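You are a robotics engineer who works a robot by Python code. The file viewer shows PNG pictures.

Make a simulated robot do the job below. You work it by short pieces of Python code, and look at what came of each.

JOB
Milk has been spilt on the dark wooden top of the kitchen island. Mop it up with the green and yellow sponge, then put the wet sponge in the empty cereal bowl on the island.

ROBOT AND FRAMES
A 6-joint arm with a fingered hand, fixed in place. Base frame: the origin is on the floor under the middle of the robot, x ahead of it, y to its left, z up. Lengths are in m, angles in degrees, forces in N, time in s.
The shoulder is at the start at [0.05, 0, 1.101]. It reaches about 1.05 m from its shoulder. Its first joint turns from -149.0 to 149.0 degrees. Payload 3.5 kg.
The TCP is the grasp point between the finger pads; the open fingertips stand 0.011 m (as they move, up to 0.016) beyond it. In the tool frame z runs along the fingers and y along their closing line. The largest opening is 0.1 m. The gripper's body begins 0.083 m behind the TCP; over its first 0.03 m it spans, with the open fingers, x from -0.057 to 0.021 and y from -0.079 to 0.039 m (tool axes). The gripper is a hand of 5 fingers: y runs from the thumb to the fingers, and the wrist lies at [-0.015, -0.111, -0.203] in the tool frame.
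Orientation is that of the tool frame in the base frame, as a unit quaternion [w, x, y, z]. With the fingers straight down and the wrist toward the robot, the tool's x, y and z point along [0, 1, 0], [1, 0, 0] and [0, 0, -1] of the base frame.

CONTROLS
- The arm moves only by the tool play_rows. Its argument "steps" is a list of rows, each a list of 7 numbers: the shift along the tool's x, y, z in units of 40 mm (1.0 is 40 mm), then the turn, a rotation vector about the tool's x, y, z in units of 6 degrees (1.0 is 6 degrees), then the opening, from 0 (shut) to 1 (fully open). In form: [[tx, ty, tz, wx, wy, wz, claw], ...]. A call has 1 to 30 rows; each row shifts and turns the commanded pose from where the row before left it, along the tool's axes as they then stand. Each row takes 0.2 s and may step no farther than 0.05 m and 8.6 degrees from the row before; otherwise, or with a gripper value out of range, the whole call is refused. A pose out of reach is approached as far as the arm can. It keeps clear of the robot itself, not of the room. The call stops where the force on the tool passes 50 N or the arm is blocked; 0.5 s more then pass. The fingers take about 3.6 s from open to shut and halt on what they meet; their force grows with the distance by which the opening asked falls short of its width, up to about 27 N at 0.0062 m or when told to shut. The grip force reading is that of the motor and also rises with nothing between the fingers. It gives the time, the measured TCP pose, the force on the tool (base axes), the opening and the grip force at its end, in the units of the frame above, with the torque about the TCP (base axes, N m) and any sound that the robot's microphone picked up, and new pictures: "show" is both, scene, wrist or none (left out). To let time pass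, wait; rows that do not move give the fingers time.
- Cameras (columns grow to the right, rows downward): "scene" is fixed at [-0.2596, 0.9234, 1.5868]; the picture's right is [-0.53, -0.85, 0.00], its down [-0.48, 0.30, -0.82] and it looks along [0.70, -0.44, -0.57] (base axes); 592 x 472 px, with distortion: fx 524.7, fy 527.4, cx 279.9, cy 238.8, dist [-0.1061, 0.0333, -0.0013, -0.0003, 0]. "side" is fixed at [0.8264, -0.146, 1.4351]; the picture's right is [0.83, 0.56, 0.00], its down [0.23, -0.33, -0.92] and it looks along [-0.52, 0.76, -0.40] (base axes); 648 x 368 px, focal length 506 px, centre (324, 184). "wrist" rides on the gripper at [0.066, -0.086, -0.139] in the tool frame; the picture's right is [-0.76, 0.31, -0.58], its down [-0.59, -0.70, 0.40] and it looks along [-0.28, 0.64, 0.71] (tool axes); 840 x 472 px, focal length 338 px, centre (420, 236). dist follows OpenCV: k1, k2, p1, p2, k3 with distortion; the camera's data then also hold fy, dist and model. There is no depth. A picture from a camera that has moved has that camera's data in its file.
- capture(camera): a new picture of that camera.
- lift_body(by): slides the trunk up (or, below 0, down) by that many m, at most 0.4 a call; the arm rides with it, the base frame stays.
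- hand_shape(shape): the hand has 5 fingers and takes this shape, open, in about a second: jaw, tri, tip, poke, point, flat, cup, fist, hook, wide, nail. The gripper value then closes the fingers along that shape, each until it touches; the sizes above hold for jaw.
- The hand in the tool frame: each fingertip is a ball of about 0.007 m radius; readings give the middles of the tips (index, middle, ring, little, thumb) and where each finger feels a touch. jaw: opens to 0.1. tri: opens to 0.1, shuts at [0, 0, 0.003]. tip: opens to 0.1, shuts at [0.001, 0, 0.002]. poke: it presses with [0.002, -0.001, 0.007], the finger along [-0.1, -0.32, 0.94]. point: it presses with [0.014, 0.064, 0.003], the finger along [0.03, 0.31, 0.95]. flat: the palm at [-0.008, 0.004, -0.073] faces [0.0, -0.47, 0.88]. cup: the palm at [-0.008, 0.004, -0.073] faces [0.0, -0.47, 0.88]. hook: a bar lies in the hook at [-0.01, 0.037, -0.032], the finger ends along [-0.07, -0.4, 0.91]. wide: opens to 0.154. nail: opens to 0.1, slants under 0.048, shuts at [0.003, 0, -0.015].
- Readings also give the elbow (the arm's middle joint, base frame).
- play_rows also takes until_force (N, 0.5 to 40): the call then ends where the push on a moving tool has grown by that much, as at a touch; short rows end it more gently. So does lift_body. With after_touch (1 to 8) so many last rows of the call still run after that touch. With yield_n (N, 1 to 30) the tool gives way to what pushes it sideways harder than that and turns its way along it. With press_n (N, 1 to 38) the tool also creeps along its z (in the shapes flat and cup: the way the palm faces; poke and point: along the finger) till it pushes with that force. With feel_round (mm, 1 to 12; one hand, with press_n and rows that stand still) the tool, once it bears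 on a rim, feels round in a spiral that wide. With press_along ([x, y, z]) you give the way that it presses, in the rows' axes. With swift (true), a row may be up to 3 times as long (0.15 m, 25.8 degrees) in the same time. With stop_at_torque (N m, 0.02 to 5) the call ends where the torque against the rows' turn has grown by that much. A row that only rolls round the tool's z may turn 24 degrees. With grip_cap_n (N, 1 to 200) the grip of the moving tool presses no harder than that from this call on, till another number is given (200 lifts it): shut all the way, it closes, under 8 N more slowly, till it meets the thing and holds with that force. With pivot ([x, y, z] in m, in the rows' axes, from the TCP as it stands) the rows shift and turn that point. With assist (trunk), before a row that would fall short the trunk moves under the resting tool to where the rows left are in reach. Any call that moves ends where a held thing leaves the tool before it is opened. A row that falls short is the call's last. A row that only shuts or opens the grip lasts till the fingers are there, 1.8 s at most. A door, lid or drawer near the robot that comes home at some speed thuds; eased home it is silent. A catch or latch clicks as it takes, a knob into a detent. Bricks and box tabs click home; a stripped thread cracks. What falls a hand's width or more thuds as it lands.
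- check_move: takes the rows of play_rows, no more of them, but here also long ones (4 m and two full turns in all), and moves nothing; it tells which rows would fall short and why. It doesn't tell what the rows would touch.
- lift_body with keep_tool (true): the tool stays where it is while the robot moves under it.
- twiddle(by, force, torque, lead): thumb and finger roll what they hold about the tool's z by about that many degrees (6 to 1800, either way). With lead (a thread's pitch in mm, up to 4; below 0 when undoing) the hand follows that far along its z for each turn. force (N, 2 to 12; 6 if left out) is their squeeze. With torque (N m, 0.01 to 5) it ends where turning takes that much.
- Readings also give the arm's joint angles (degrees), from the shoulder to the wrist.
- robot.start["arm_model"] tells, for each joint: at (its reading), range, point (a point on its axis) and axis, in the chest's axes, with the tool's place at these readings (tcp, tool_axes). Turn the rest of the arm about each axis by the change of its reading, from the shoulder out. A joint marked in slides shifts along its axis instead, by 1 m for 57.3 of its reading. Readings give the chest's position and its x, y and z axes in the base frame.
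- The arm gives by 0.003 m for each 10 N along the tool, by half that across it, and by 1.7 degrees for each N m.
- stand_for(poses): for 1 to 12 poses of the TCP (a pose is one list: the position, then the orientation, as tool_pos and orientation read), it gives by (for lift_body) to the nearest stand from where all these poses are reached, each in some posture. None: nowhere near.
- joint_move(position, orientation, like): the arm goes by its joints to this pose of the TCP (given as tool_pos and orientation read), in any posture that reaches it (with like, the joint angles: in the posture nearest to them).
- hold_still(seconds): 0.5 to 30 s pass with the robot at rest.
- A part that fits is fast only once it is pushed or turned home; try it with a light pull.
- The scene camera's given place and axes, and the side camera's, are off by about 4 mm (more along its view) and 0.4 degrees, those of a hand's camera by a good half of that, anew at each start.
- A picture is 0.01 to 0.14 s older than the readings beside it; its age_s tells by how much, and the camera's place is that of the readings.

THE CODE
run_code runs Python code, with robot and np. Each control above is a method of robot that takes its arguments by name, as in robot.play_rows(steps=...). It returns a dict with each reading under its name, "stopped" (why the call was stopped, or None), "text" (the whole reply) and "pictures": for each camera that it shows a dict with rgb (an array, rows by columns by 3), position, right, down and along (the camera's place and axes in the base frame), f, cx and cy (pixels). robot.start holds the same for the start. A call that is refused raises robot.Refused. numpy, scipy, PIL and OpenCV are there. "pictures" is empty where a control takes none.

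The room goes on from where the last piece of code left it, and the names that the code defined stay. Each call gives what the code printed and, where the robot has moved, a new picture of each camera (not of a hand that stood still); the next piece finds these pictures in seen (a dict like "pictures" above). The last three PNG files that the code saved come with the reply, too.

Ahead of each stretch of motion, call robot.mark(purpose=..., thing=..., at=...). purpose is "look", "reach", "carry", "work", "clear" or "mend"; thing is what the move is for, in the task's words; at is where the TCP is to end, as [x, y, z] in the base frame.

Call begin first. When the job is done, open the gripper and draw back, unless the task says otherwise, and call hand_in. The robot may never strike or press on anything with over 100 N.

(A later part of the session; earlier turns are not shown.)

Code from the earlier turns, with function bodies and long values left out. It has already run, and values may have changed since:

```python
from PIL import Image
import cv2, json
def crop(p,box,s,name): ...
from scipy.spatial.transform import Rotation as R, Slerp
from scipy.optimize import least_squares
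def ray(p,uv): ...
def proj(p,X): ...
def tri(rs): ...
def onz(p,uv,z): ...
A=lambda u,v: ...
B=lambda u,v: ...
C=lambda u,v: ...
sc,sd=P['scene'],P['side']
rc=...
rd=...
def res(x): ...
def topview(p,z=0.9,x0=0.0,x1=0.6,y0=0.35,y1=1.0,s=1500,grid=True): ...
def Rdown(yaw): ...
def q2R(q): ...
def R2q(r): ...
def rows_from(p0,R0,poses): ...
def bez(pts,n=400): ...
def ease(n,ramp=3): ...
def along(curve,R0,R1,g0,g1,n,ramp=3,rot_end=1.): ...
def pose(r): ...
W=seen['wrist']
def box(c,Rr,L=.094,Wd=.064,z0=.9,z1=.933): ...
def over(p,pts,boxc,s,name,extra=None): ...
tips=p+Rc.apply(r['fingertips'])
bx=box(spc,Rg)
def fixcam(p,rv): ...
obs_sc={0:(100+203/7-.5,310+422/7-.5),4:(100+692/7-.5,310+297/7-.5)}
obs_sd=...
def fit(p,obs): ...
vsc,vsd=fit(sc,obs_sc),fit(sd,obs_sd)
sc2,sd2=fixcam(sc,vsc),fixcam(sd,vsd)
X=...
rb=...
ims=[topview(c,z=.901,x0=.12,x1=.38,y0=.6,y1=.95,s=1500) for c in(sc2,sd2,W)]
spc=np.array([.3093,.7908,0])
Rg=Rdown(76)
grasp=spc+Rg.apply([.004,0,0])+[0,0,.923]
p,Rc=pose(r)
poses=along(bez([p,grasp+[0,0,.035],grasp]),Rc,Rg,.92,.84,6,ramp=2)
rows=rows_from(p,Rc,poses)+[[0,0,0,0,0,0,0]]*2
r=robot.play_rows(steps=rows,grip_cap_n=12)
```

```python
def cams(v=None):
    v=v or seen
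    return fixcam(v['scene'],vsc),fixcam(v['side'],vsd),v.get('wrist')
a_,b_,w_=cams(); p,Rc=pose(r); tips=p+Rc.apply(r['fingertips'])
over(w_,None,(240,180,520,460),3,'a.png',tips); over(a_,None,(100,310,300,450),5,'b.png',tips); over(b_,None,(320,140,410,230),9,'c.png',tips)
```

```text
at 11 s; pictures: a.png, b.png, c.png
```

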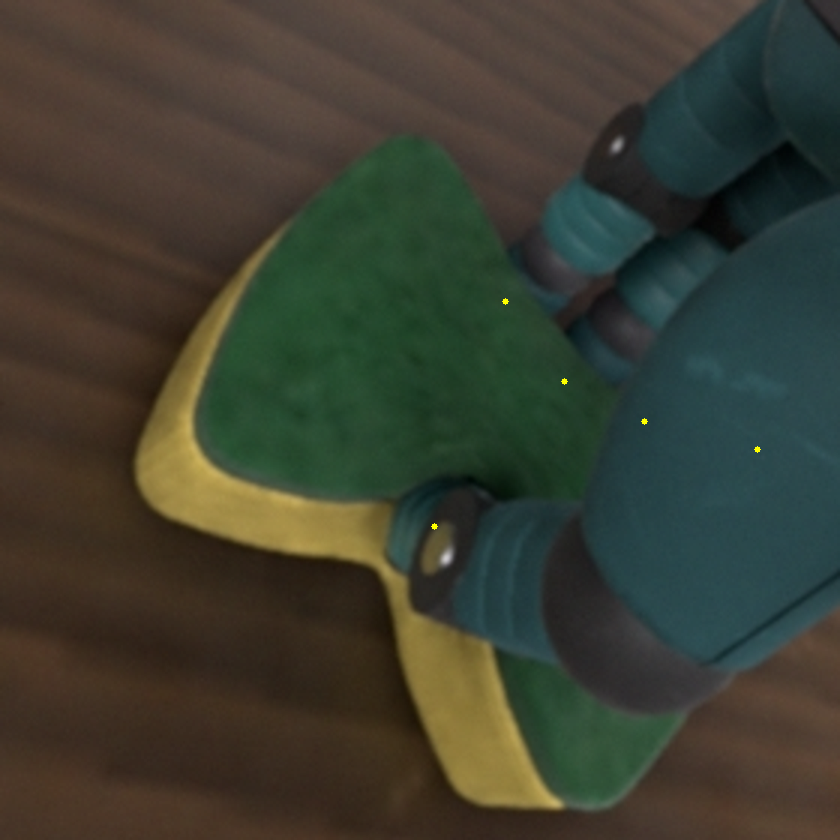

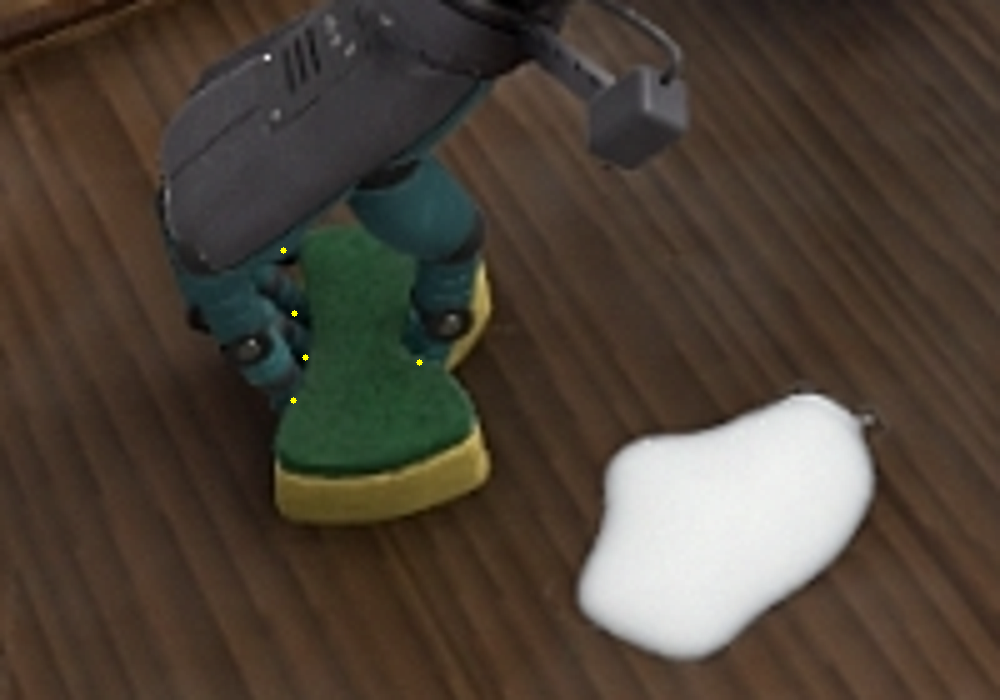

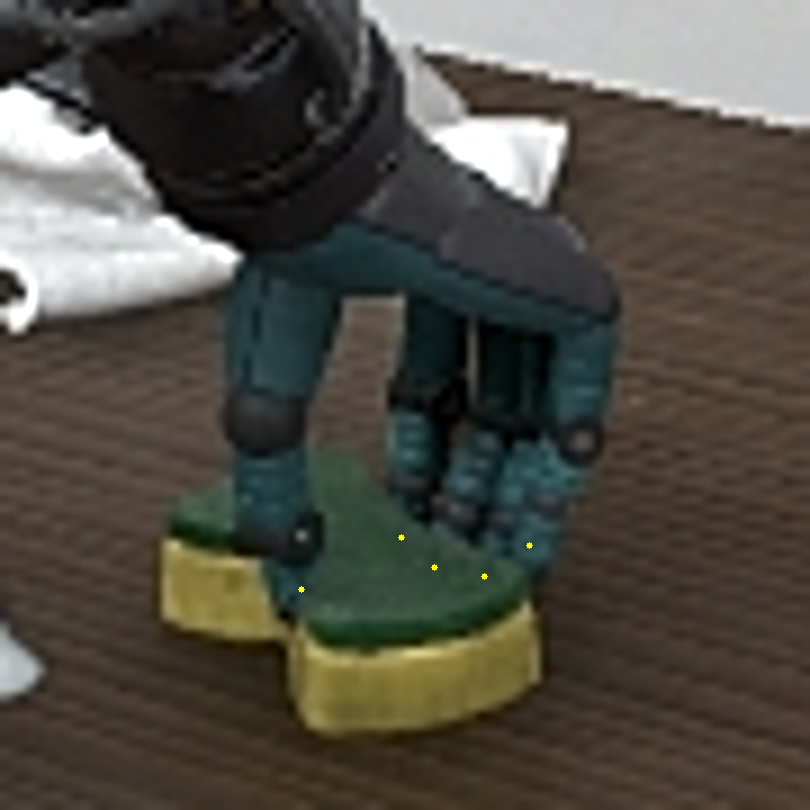

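```python
r=robot.play_rows(steps=[[0,0,0,0,0,0,0]]*2,grip_cap_n=4.5); print(r['text'])
```

```text
time_s: 12.1
tool_pos: [0.3062, 0.7931, 0.9243]
orientation: [0.001, 0.118, 0.993, -0.001]
contact_force: [0.3, 1.0, 2.9]
mean force: [0.67, 0.89, 2.93]
ft_torque: [-0.08, -0.05, -0.01]
finger_gap: 0.0108
grip_force: 4.2
shape: jaw
fingertips: [[0.0061, 0.0074, 0.0024], [-0.0115, 0.002, 0.0052], [-0.0279, 0.0029, 0.0012], [-0.0427, 0.0023, -0.012], [0.0035, -0.0321, 0.0039]]
joint angles: [-70.1, 92.2, 0.0, 13.8, 4.6, -55.4, -7.7]
elbow: [0.2606, 0.5844, 1.1275]
joints allow a turn about the tool's z of: [90.0, -60.0]
trunk travel left (down, up): [-0.596, 0.114]
chest position: [-0.0018, 0.0017, 1.1007]
chest axes: [[1.0, 0.0, 0.0014], [0.0, 1.0, -0.0021], [-0.0014, 0.0021, 1.0]]
at 12 s; pictures: scene, wrist, side
```

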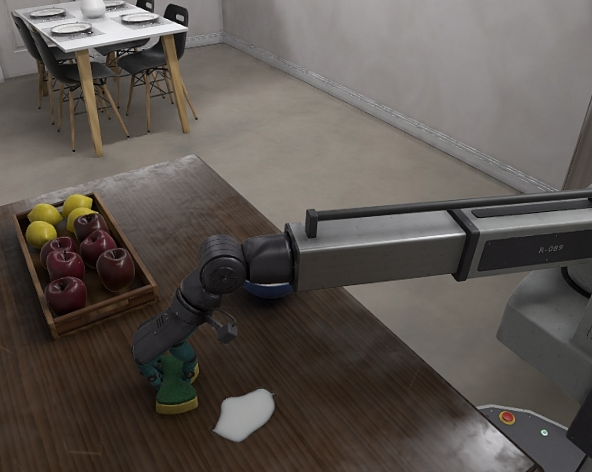

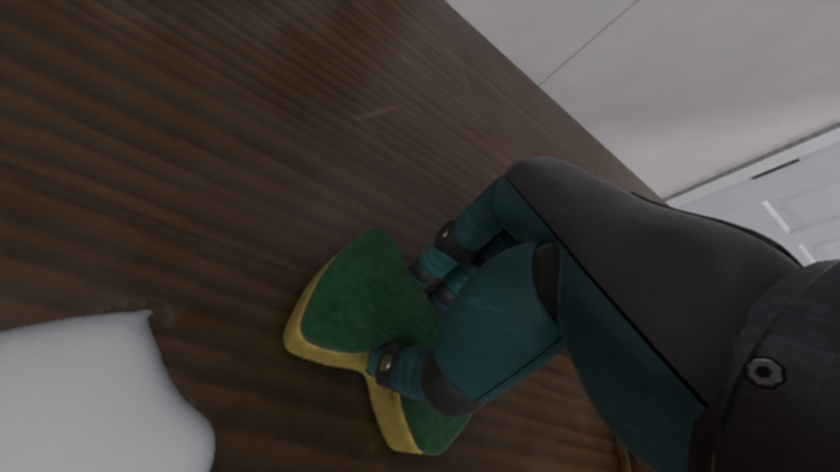

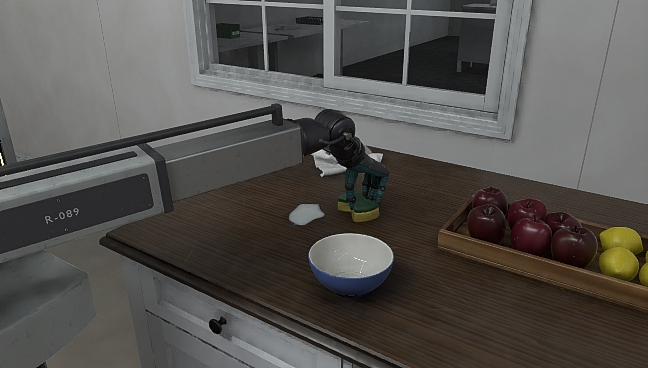

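```python
G=.42
r=robot.play_rows(steps=[[0,0,0,0,0,0,G]],grip_cap_n=10); print(r['text'])
```

```text
time_s: 13.8
tool_pos: [0.3062, 0.7928, 0.9237]
orientation: [0.001, 0.118, 0.993, -0.001]
contact_force: [-0.1, -0.6, 0.9]
mean force: [0.03, 0.0, 1.64]
ft_torque: [0.04, 0.02, 0.0]
finger_gap: 0.0435
grip_force: 9.6
shape: jaw
fingertips: [[0.0059, 0.0351, 0.0044], [-0.0115, 0.0287, 0.0033], [-0.0284, 0.0311, -0.0004], [-0.043, 0.0311, -0.0121], [0.0019, -0.0207, 0.0021]]
joint angles: [-70.1, 92.1, 0.0, 13.8, 4.7, -55.2, -7.7]
elbow: [0.2602, 0.5836, 1.1254]
joints allow a turn about the tool's z of: [90.0, -60.0]
trunk travel left (down, up): [-0.596, 0.114]
chest position: [-0.0018, 0.0017, 1.1007]
chest axes: [[1.0, 0.0, 0.0013], [0.0, 1.0, -0.0021], [-0.0013, 0.0021, 1.0]]
at 14 s; pictures: scene, wrist, side
```

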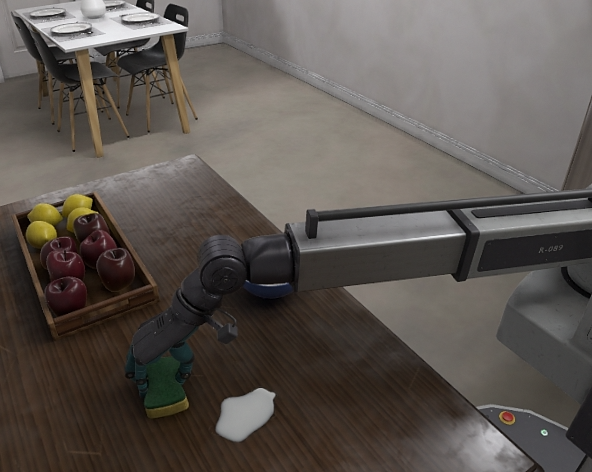

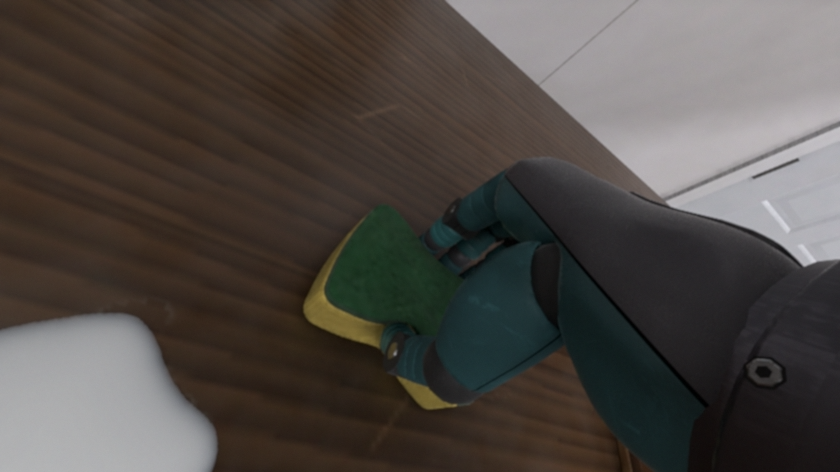

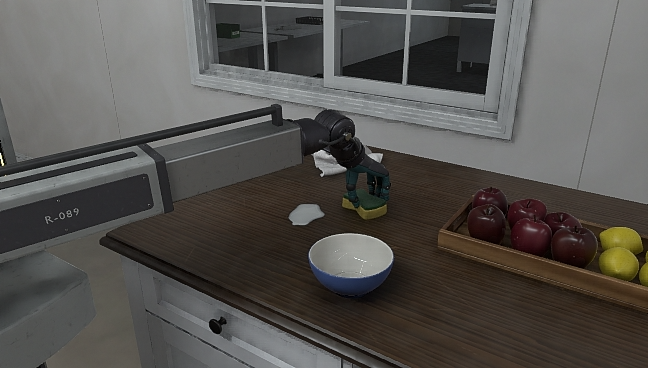

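```python
a_,b_,w_=cams(); p,Rc=pose(r); tips=p+Rc.apply(r['fingertips'])
over(w_,None,(240,180,520,460),3,'a.png',tips); over(b_,None,(280,150,410,240),7,'c.png',tips)
ims=[topview(c,z=.9,x0=.1,x1=.38,y0=.55,y1=.9,s=1500) for c in(a_,b_,w_)]
Image.fromarray(np.hstack(ims)).save('b.png')
```

```text
at 14 s; pictures: a.png, c.png, b.png
```

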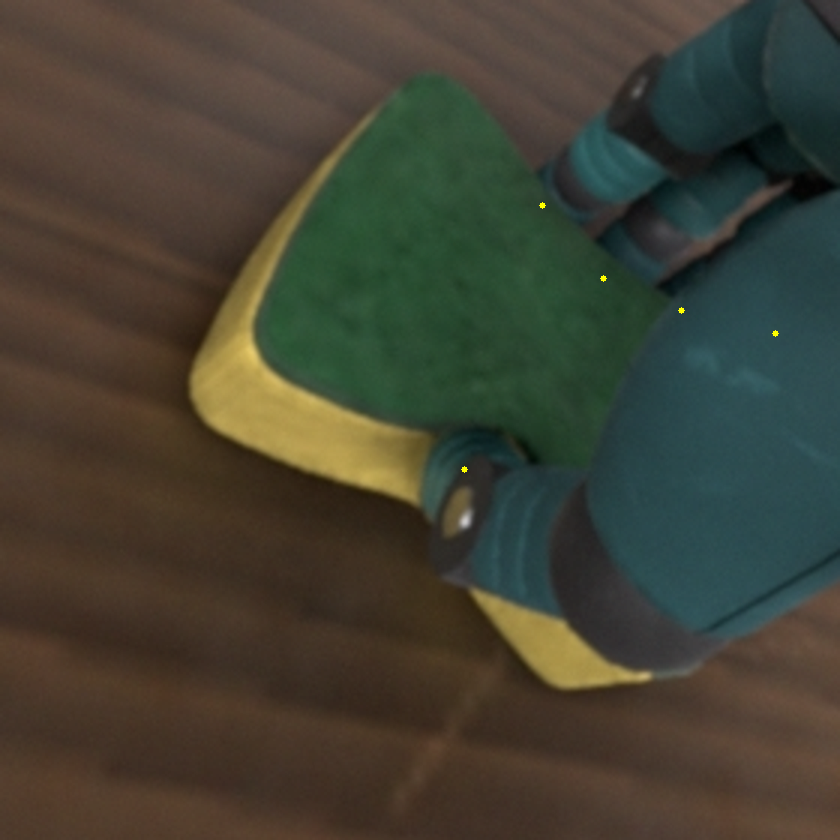

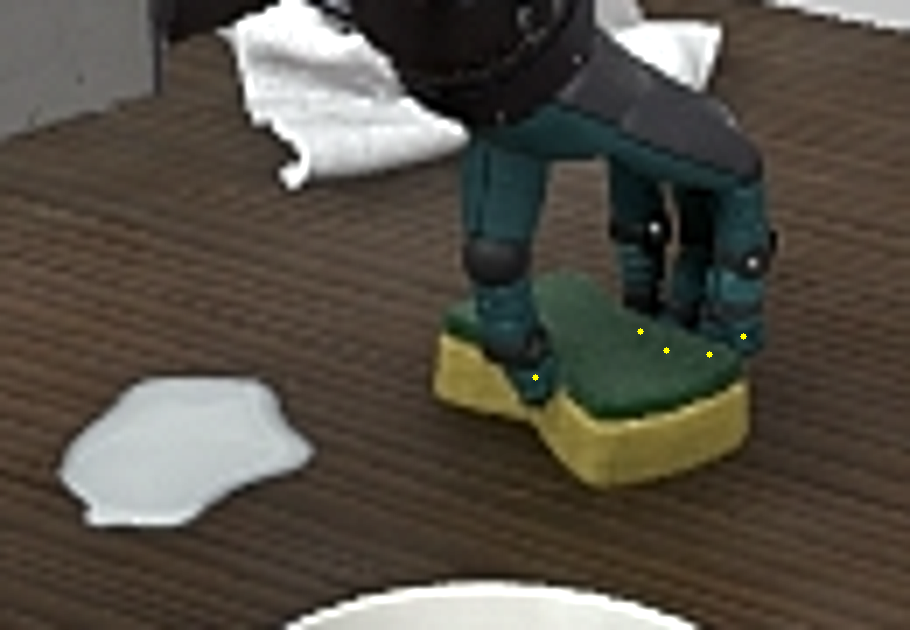

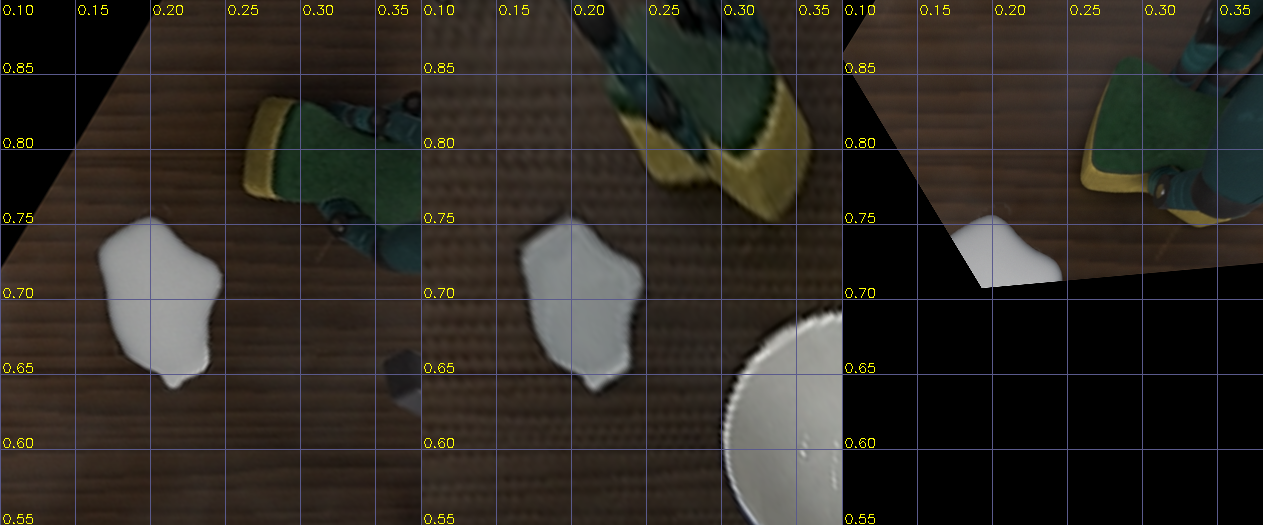

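```python
Rw=Rdown(96); off=np.array([-.004,.004,0])  # sponge centre in tool axes
def tcp_for(c,z,Rr): return np.r_[c[0],c[1],z]-Rr.apply(off)
ps=tcp_for((.1985,.772),.9225,Rw)
p,Rc=pose(r)
poses=along(bez([p,p+[0,0,.045],ps+[0,0,.045],ps]),Rc,Rw,G,G,11,ramp=3,rot_end=.85)
rows=rows_from(p,Rc,poses)
ck=robot.check_move(steps=rows); print(ck['text'])
if ck['text'].startswith('every row'):
    robot.mark(purpose="carry",thing="green and yellow sponge",at=ps.tolist())
    r=robot.play_rows(steps=rows); print(r['text'])
```

```text
every row is in reach
fingertips at the last pose, as now bent (base frame): [[0.184, 0.801, 0.919], [0.202, 0.797, 0.919], [0.219, 0.8, 0.923], [0.233, 0.802, 0.935], [0.195, 0.746, 0.92]]
time_s: 16.5
tool_pos: [0.1933, 0.7668, 0.9239]
orientation: [-0.002, -0.047, 0.999, 0.001]
contact_force: [0.1, 0.9, 1.2]
ft_torque: [0.03, 0.01, 0.0]
finger_gap: 0.0443
grip_force: 7.9
shape: jaw
fingertips: [[0.0062, 0.0367, 0.0031], [-0.0115, 0.0287, 0.0033], [-0.0273, 0.0299, 0.001], [-0.0431, 0.0299, -0.0114], [0.0014, -0.0255, 0.0035]]
joint angles: [-75.3, 92.2, 0.0, 11.3, 14.6, -57.6, -24.1]
elbow: [0.1953, 0.5581, 1.1232]
joints allow a turn about the tool's z of: [130.0, -80.0]
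trunk travel left (down, up): [-0.596, 0.114]
chest position: [-0.002, 0.0017, 1.1008]
chest axes: [[1.0, 0.0, 0.0015], [0.0, 1.0, -0.0021], [-0.0015, 0.0021, 1.0]]
at 16 s; pictures: scene, wrist, side
```

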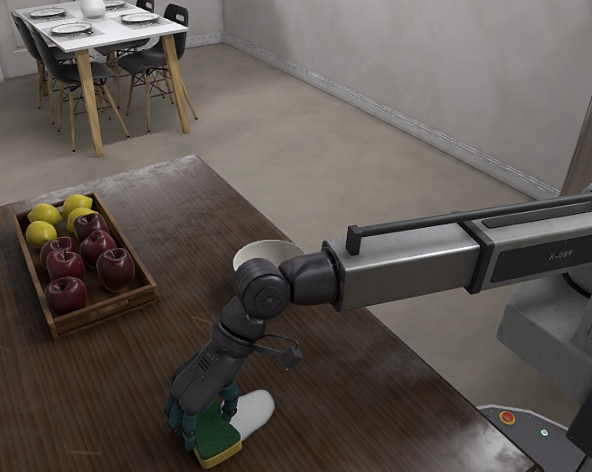

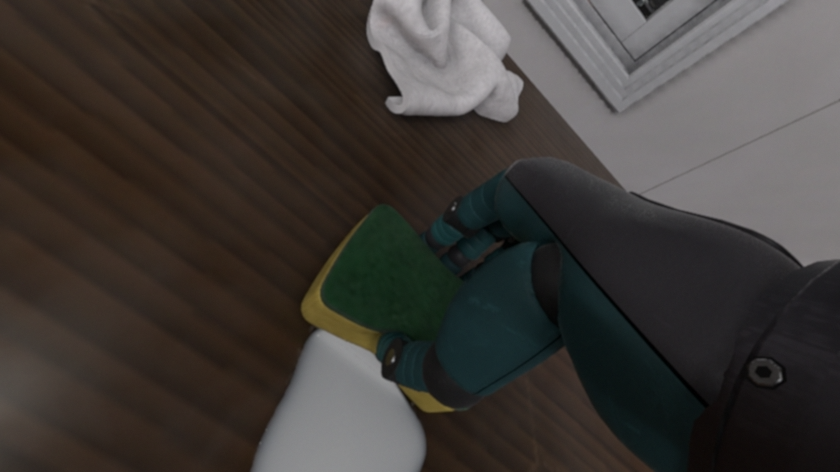

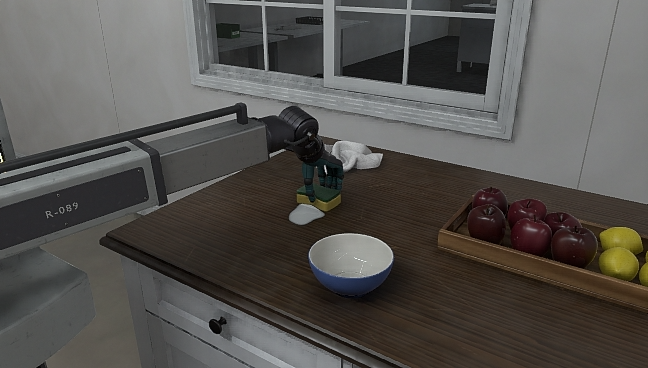

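```python
p,Rc=pose(r); z=p[2]
pe=tcp_for((.208,.635),z,Rw)
poses=along(bez([p,tcp_for((.206,.735),z,Rw),tcp_for((.206,.69),z,Rw),pe]),Rc,Rc,G,G,30,ramp=3)
rows=rows_from(p,Rc,poses)
robot.mark(purpose="work",thing="spilt milk",at=pe.tolist())
r=robot.play_rows(steps=rows,press_n=3.5); print(r['text'])
```

```text
time_s: 22.9
tool_pos: [0.2042, 0.6299, 0.9207]
orientation: [-0.001, -0.048, 0.999, 0.002]
contact_force: [0.0, 2.0, 3.8]
ft_torque: [0.06, -0.01, 0.02]
finger_gap: 0.0425
grip_force: 2.5
shape: jaw
fingertips: [[0.0062, 0.0367, 0.0031], [-0.0115, 0.0287, 0.0033], [-0.0278, 0.0291, 0.0007], [-0.0431, 0.0299, -0.0114], [0.0015, -0.0258, 0.0037]]
joint angles: [-70.6, 92.4, 0.0, 4.0, 17.6, -59.0, -29.5]
elbow: [0.1996, 0.4247, 1.1174]
joints allow a turn about the tool's z of: [140.0, -100.0]
trunk travel left (down, up): [-0.596, 0.114]
chest position: [-0.0021, 0.0015, 1.1007]
chest axes: [[1.0, 0.0, 0.0016], [0.0, 1.0, -0.0019], [-0.0016, 0.0019, 1.0]]
at 23 s; pictures: scene, wrist, side
```

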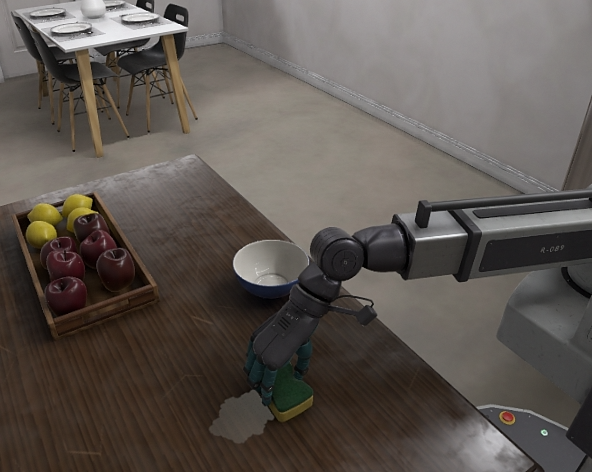

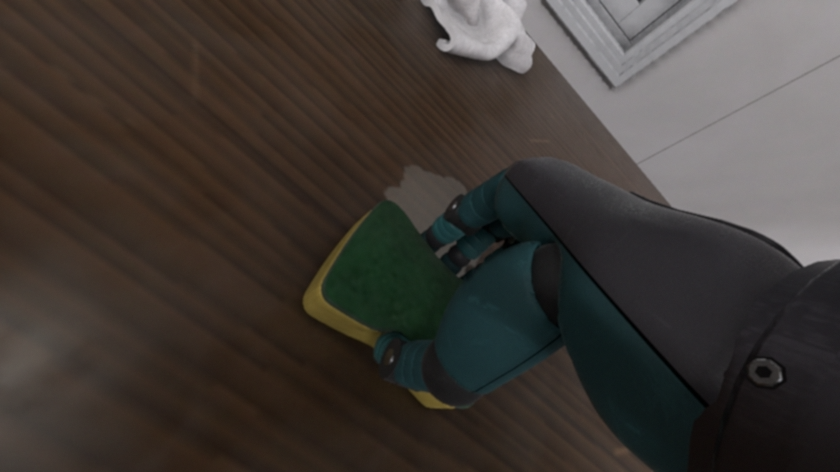

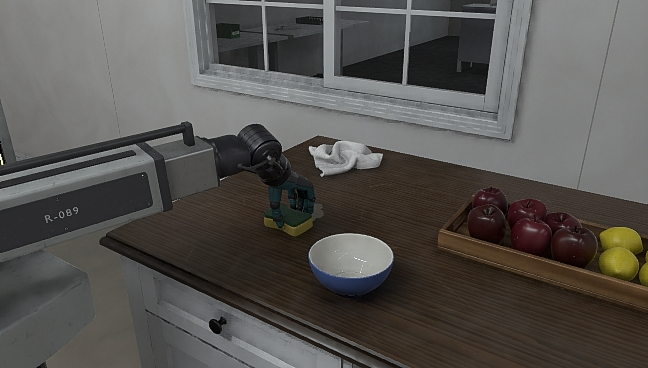

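```python
def look(grid=True):
    a_,b_,w_=cams(); p,Rc=pose(r); tips=p+Rc.apply(r['fingertips'])
    over(a_,None,(170,330,340,472),6,'a.png'); over(b_,None,(240,150,370,250),7,'c.png')
    ims=[np.clip(topview(c,z=.9,x0=.1,x1=.35,y0=.53,y1=.87,s=1500,grid=grid)*1.5,0,255).astype(np.uint8) for c in(a_,b_,w_)]
    Image.fromarray(np.hstack(ims)).save('b.png')
look()
```

```text
at 23 s; pictures: a.png, c.png, b.png
```

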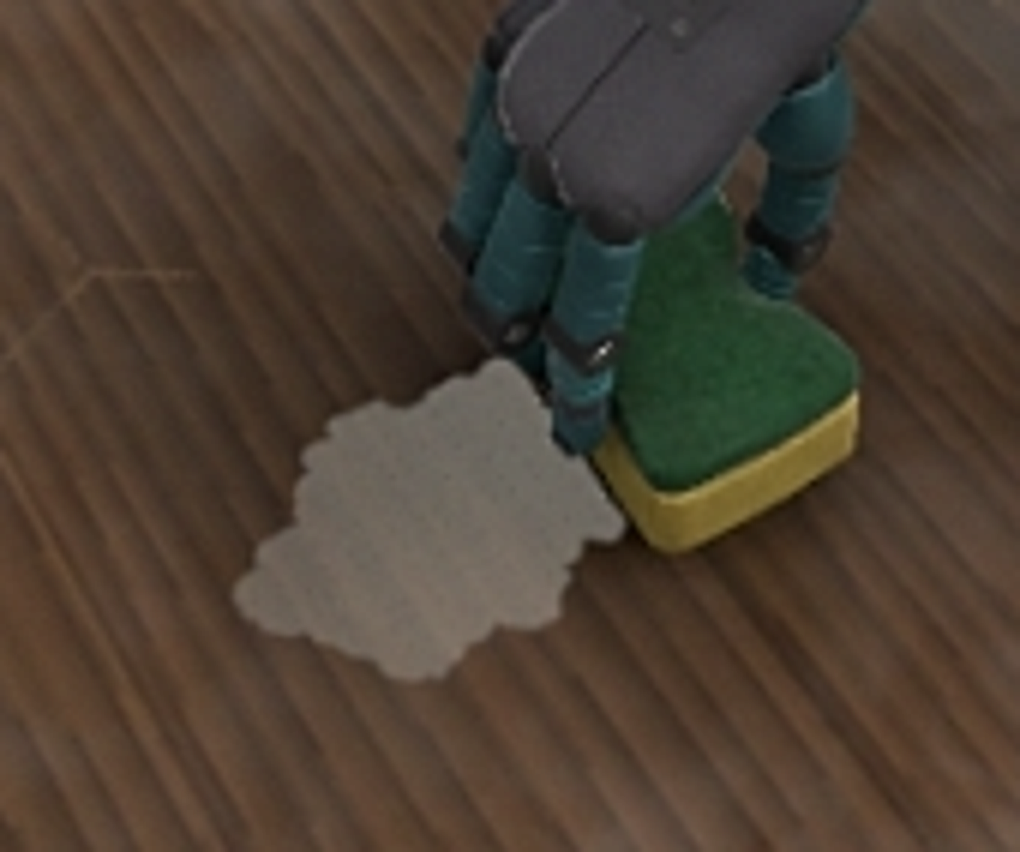

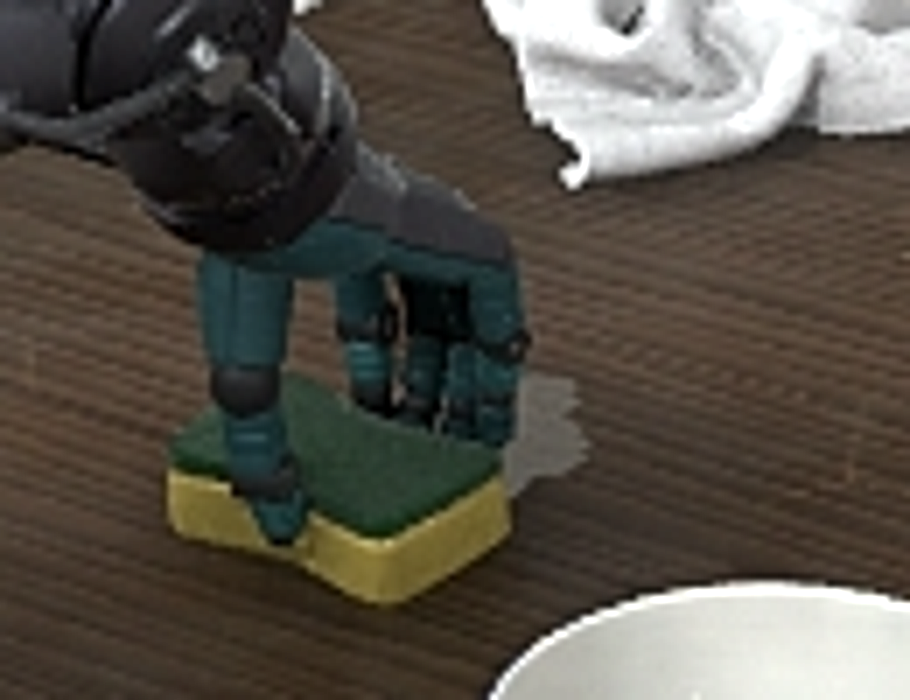

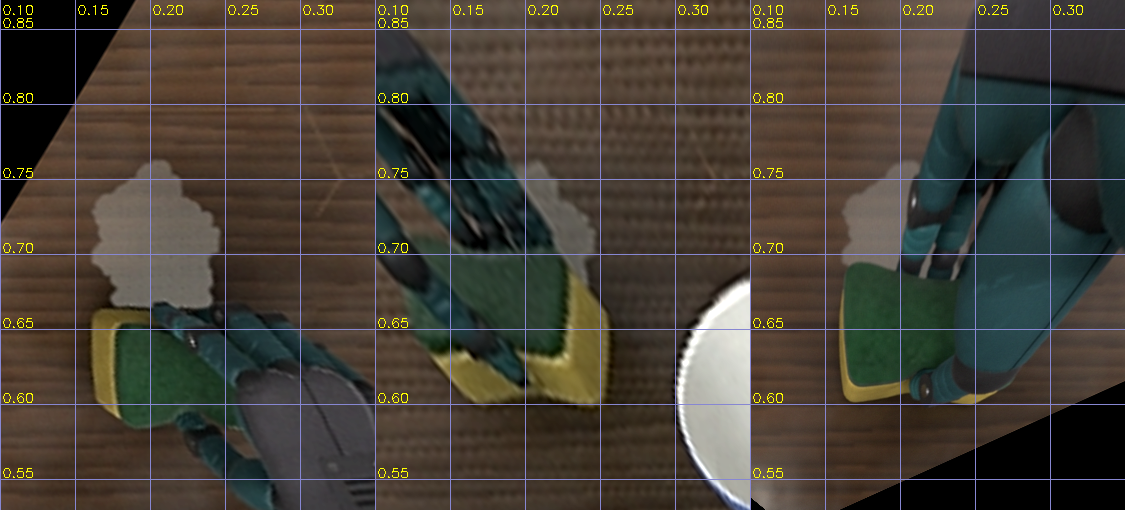

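```python
p,Rc=pose(r); z=p[2]
pe=tcp_for((.203,.803),z,Rw)
poses=along(bez([p,tcp_for((.202,.67),z,Rw),tcp_for((.203,.72),z,Rw),pe]),Rc,Rc,G,G,30,ramp=3)
rows=rows_from(p,Rc,poses)
robot.mark(purpose="work",thing="spilt milk",at=pe.tolist())
r=robot.play_rows(steps=rows,press_n=4.5); print(r['text'])
```

```text
time_s: 29.4
tool_pos: [0.2008, 0.796, 0.9178]
orientation: [-0.001, -0.047, 0.999, 0.0]
contact_force: [-0.2, -2.2, 4.7]
ft_torque: [-0.02, -0.01, 0.03]
finger_gap: 0.0419
grip_force: 1.8
shape: jaw
fingertips: [[0.0054, 0.0348, 0.0041], [-0.0109, 0.0275, 0.0037], [-0.0281, 0.0276, 0.0017], [-0.0421, 0.0283, -0.012], [0.0012, -0.0268, 0.0033]]
joint angles: [-75.5, 91.7, 0.0, 13.2, 14.4, -57.2, -24.1]
elbow: [0.2023, 0.5903, 1.1195]
joints allow a turn about the tool's z of: [110.0, -60.0]
trunk travel left (down, up): [-0.596, 0.114]
chest position: [-0.0022, 0.0019, 1.1013]
chest axes: [[1.0, 0.0, 0.0016], [0.0, 1.0, -0.0017], [-0.0016, 0.0017, 1.0]]
at 29 s; pictures: scene, wrist, side
```

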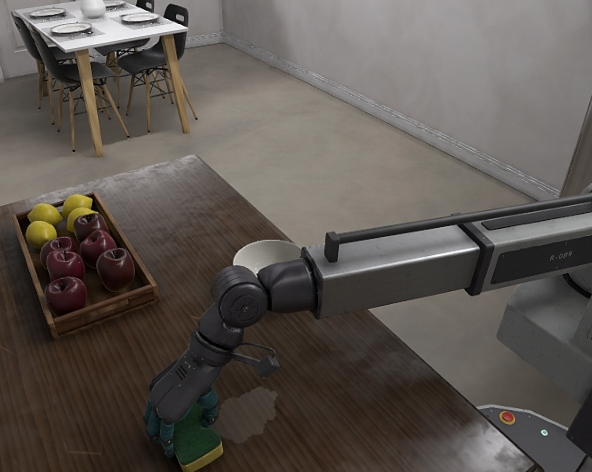

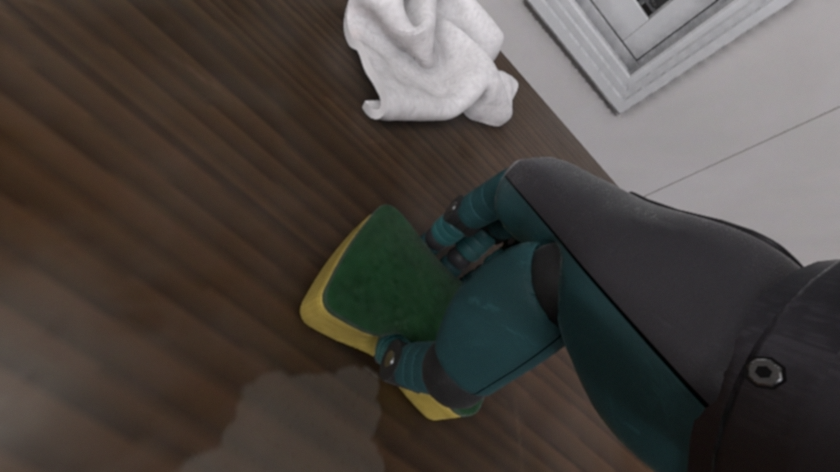

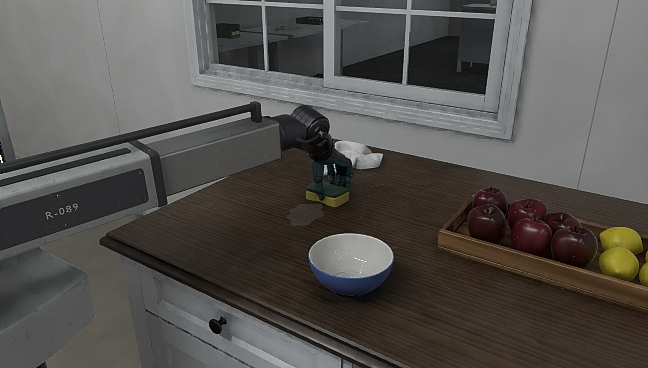

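```python
look()
```

```text
at 29 s; pictures: a.png, c.png, b.png
```

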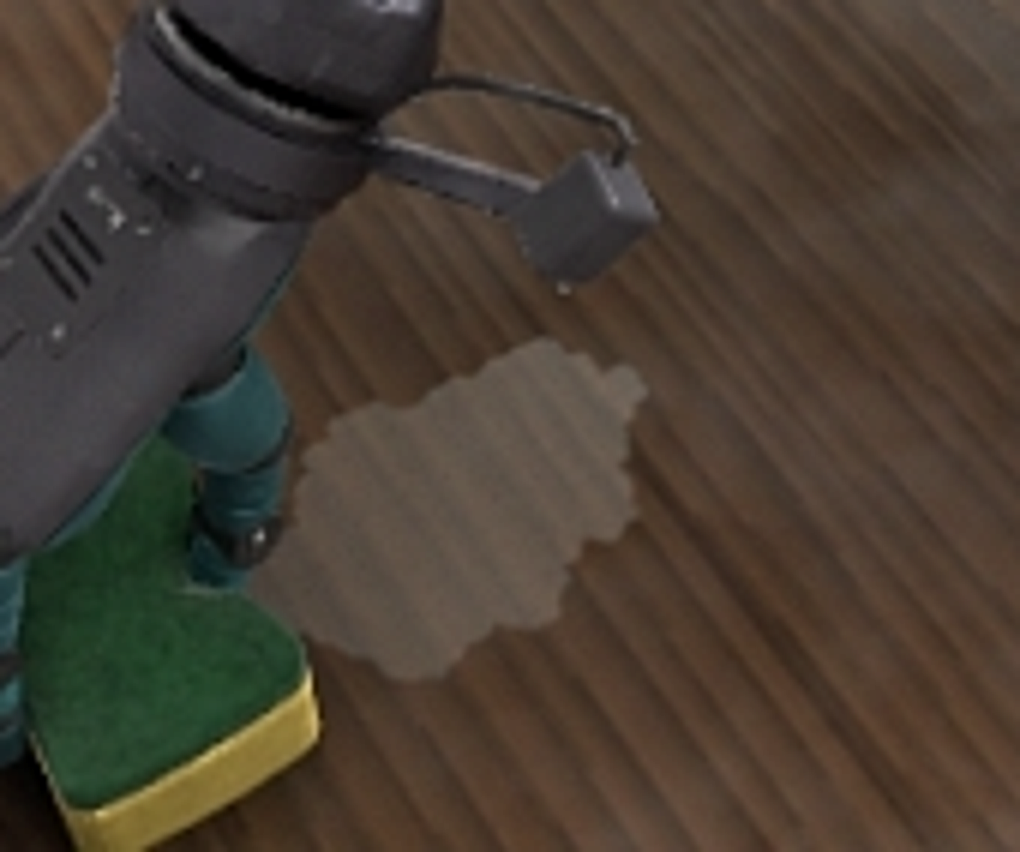

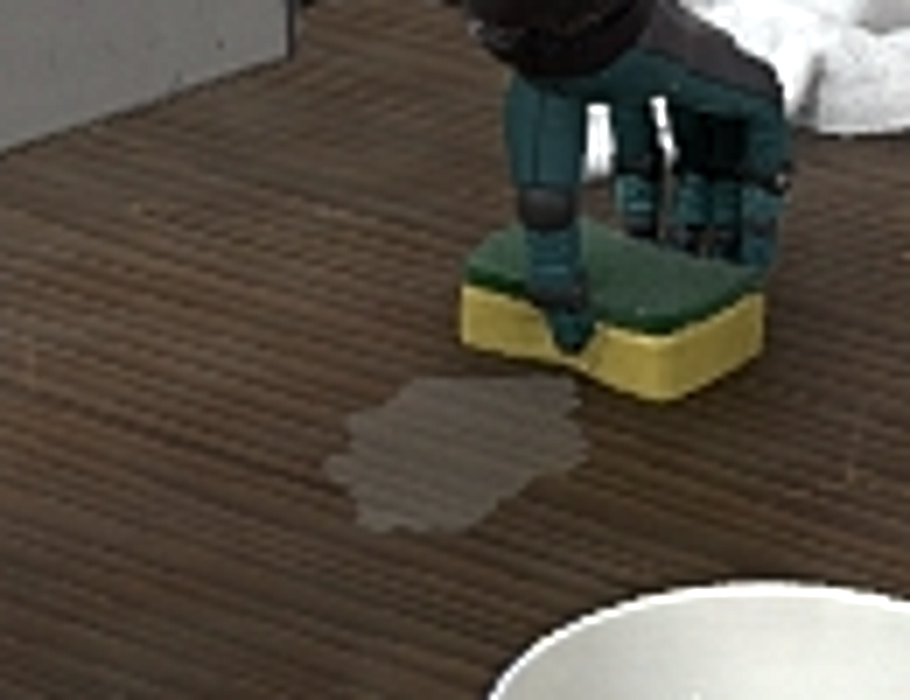

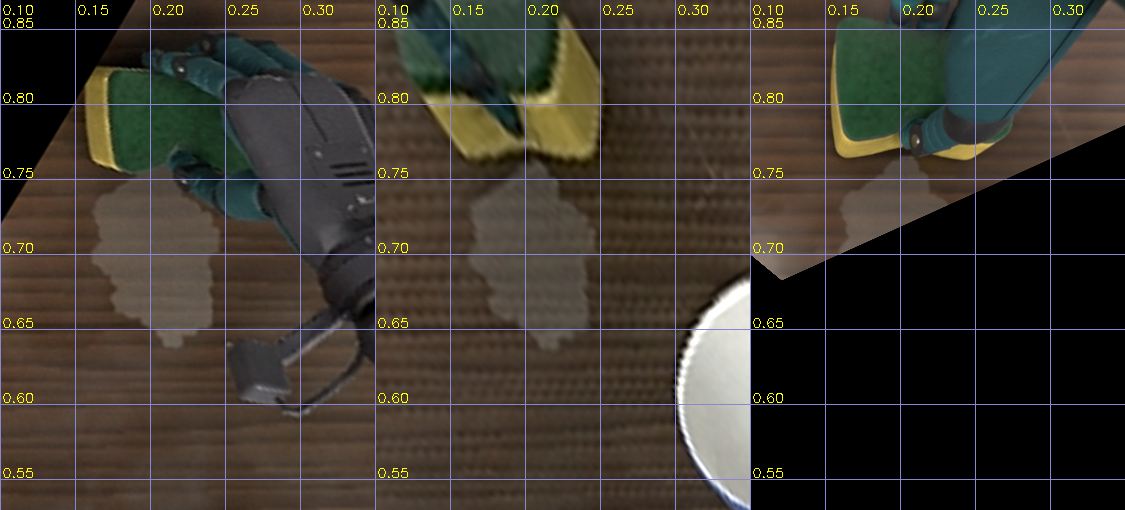

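```python
def film():
    a_=cams()[0]; out=[]
    for c in(sc2,a_):
        t=topview(c,z=.9,x0=.1,x1=.35,y0=.53,y1=.87,s=1000,grid=False).astype(float)
        reg=lambda x0,x1,y0,y1:t[int((.87-y1)*1000):int((.87-y0)*1000),int((x0-.1)*1000):int((x1-.1)*1000)].mean((0,1))
        out.append((reg(.175,.215,.69,.725),reg(.125,.15,.68,.72)))
    return out
print(film())
def stroke(xy_list,n=30,press=4.5):
    global r
    p,Rc=pose(r); z=p[2]
    pts=[p]+[tcp_for(c,z,Rw) for c in xy_list]
    rows=rows_from(p,Rc,along(bez(pts),Rc,Rc,G,G,n,ramp=3))
    robot.mark(purpose="work",thing="spilt milk",at=pts[-1].tolist())
    r=robot.play_rows(steps=rows,press_n=press); print({k:r[k] for k in('stopped','tool_pos','contact_force','finger_gap','grip_force')})
stroke([(.203,.74),(.206,.69),(.209,.605)])
```

```text
[(array([153.6921, 154.5436, 153.8321]), array([64.6585, 49.3087, 38.8492])), (array([64.8771, 56.2764, 48.8021]), array([52.041 , 38.7426, 29.2195]))]
{'stopped': None, 'tool_pos': [0.2061, 0.6039, 0.9181], 'contact_force': [-0.3, 2.7, 4.5], 'finger_gap': 0.0398, 'grip_force': 4.6}
at 36 s; pictures: scene, wrist, side
```

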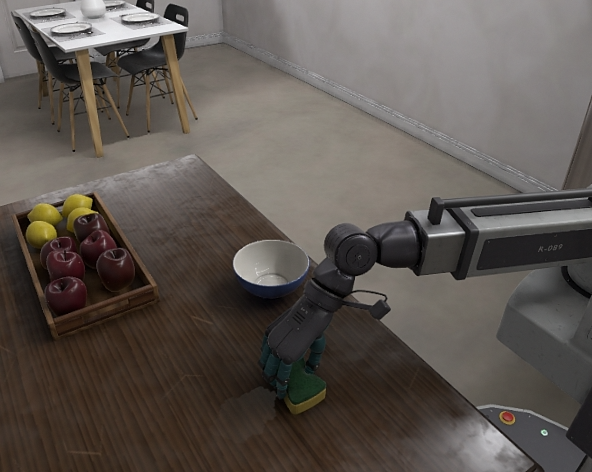

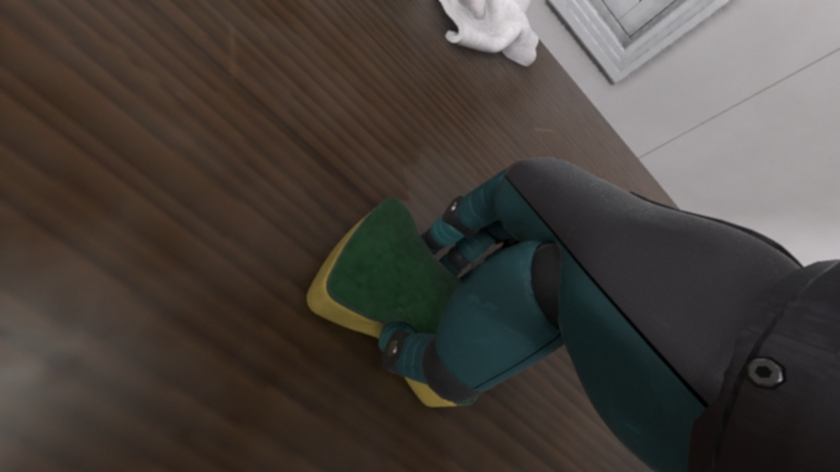

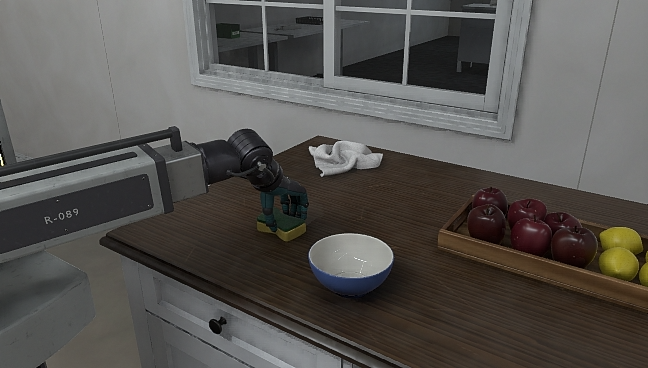

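```python
look(); print(film())
```

```text
[(array([153.6921, 154.5436, 153.8321]), array([64.6585, 49.3087, 38.8492])), (array([55.7414, 45.69  , 37.7821]), array([58.6974, 44.2821, 34.2697]))]
at 36 s; pictures: a.png, c.png, b.png
```

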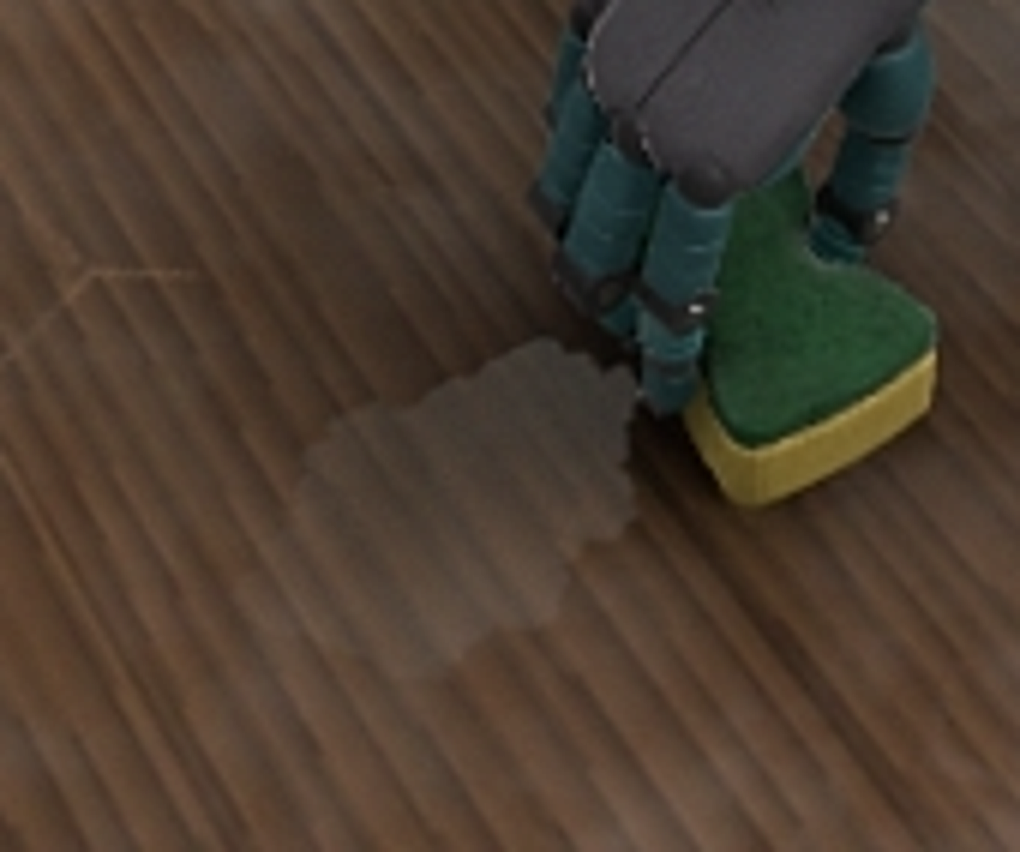

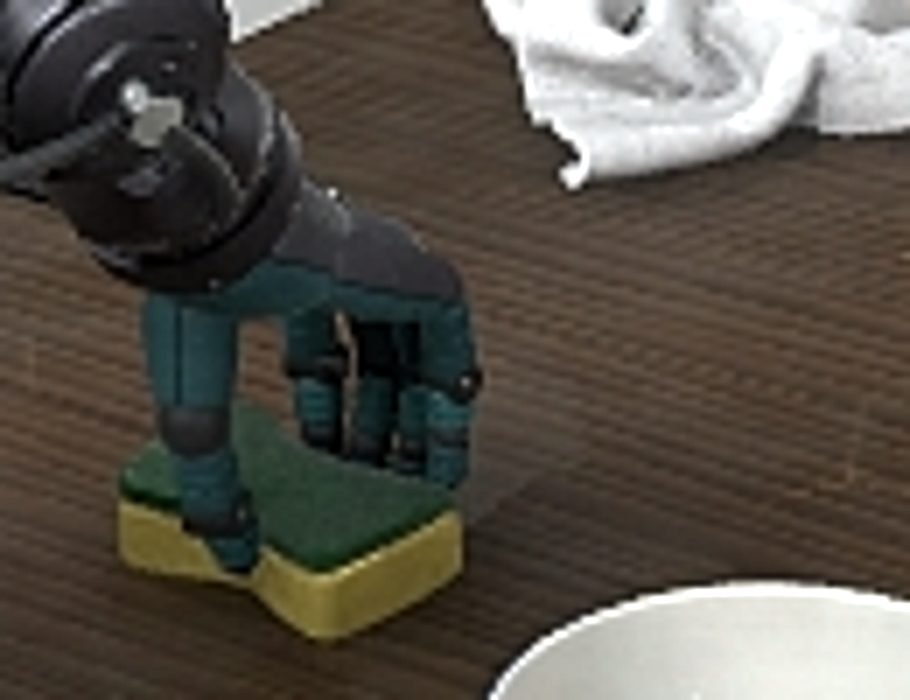

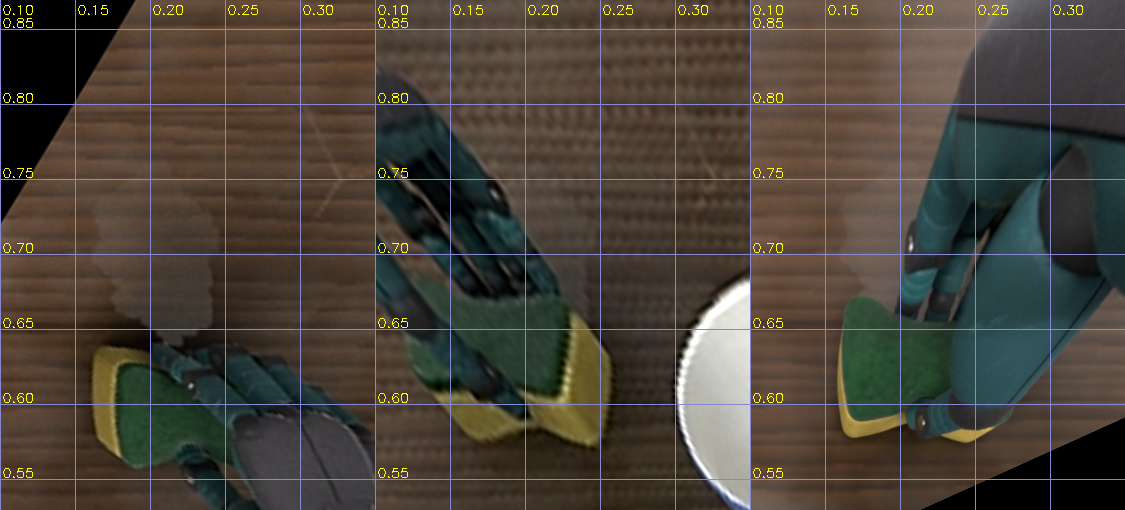

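```python
stroke([(.203,.66),(.202,.72),(.202,.80)])
```

```text
{'stopped': None, 'tool_pos': [0.1976, 0.7944, 0.9181], 'contact_force': [1.2, -2.8, 4.3], 'finger_gap': 0.0415, 'grip_force': 2.8}
at 42 s; pictures: scene, wrist, side
```

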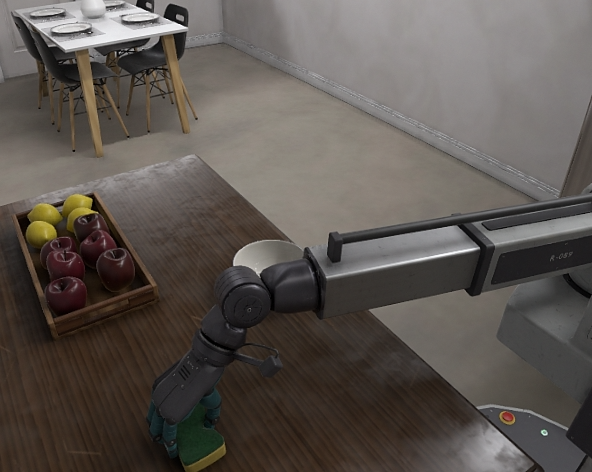

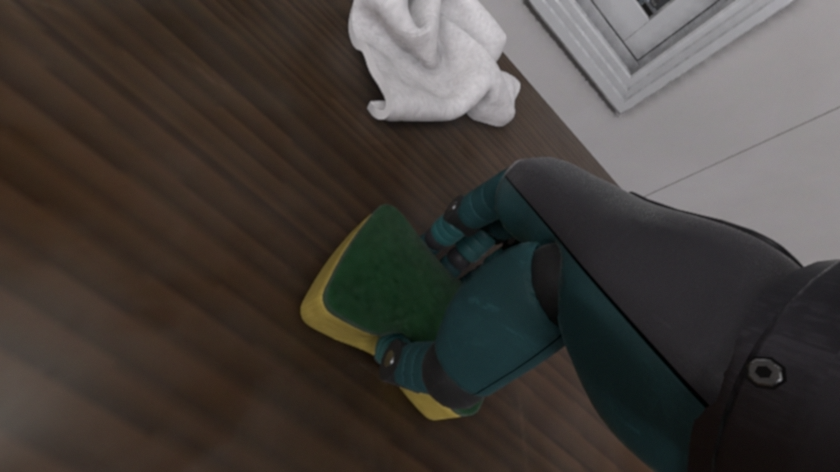

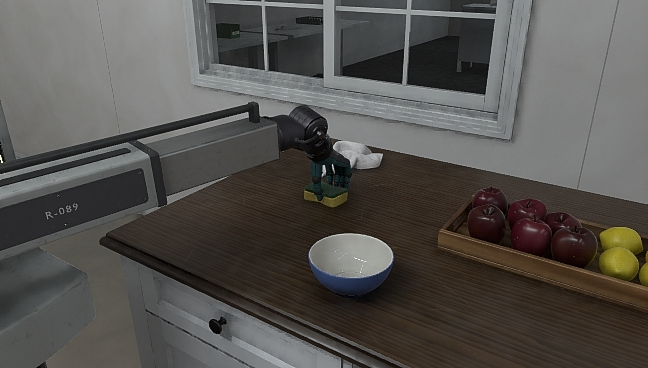

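```python
look(); print(film())
```

```text
[(array([153.6921, 154.5436, 153.8321]), array([64.6585, 49.3087, 38.8492])), (array([51.6643, 40.5543, 32.005 ]), array([51.9385, 38.6277, 29.0944]))]
at 42 s; pictures: a.png, c.png, b.png
```

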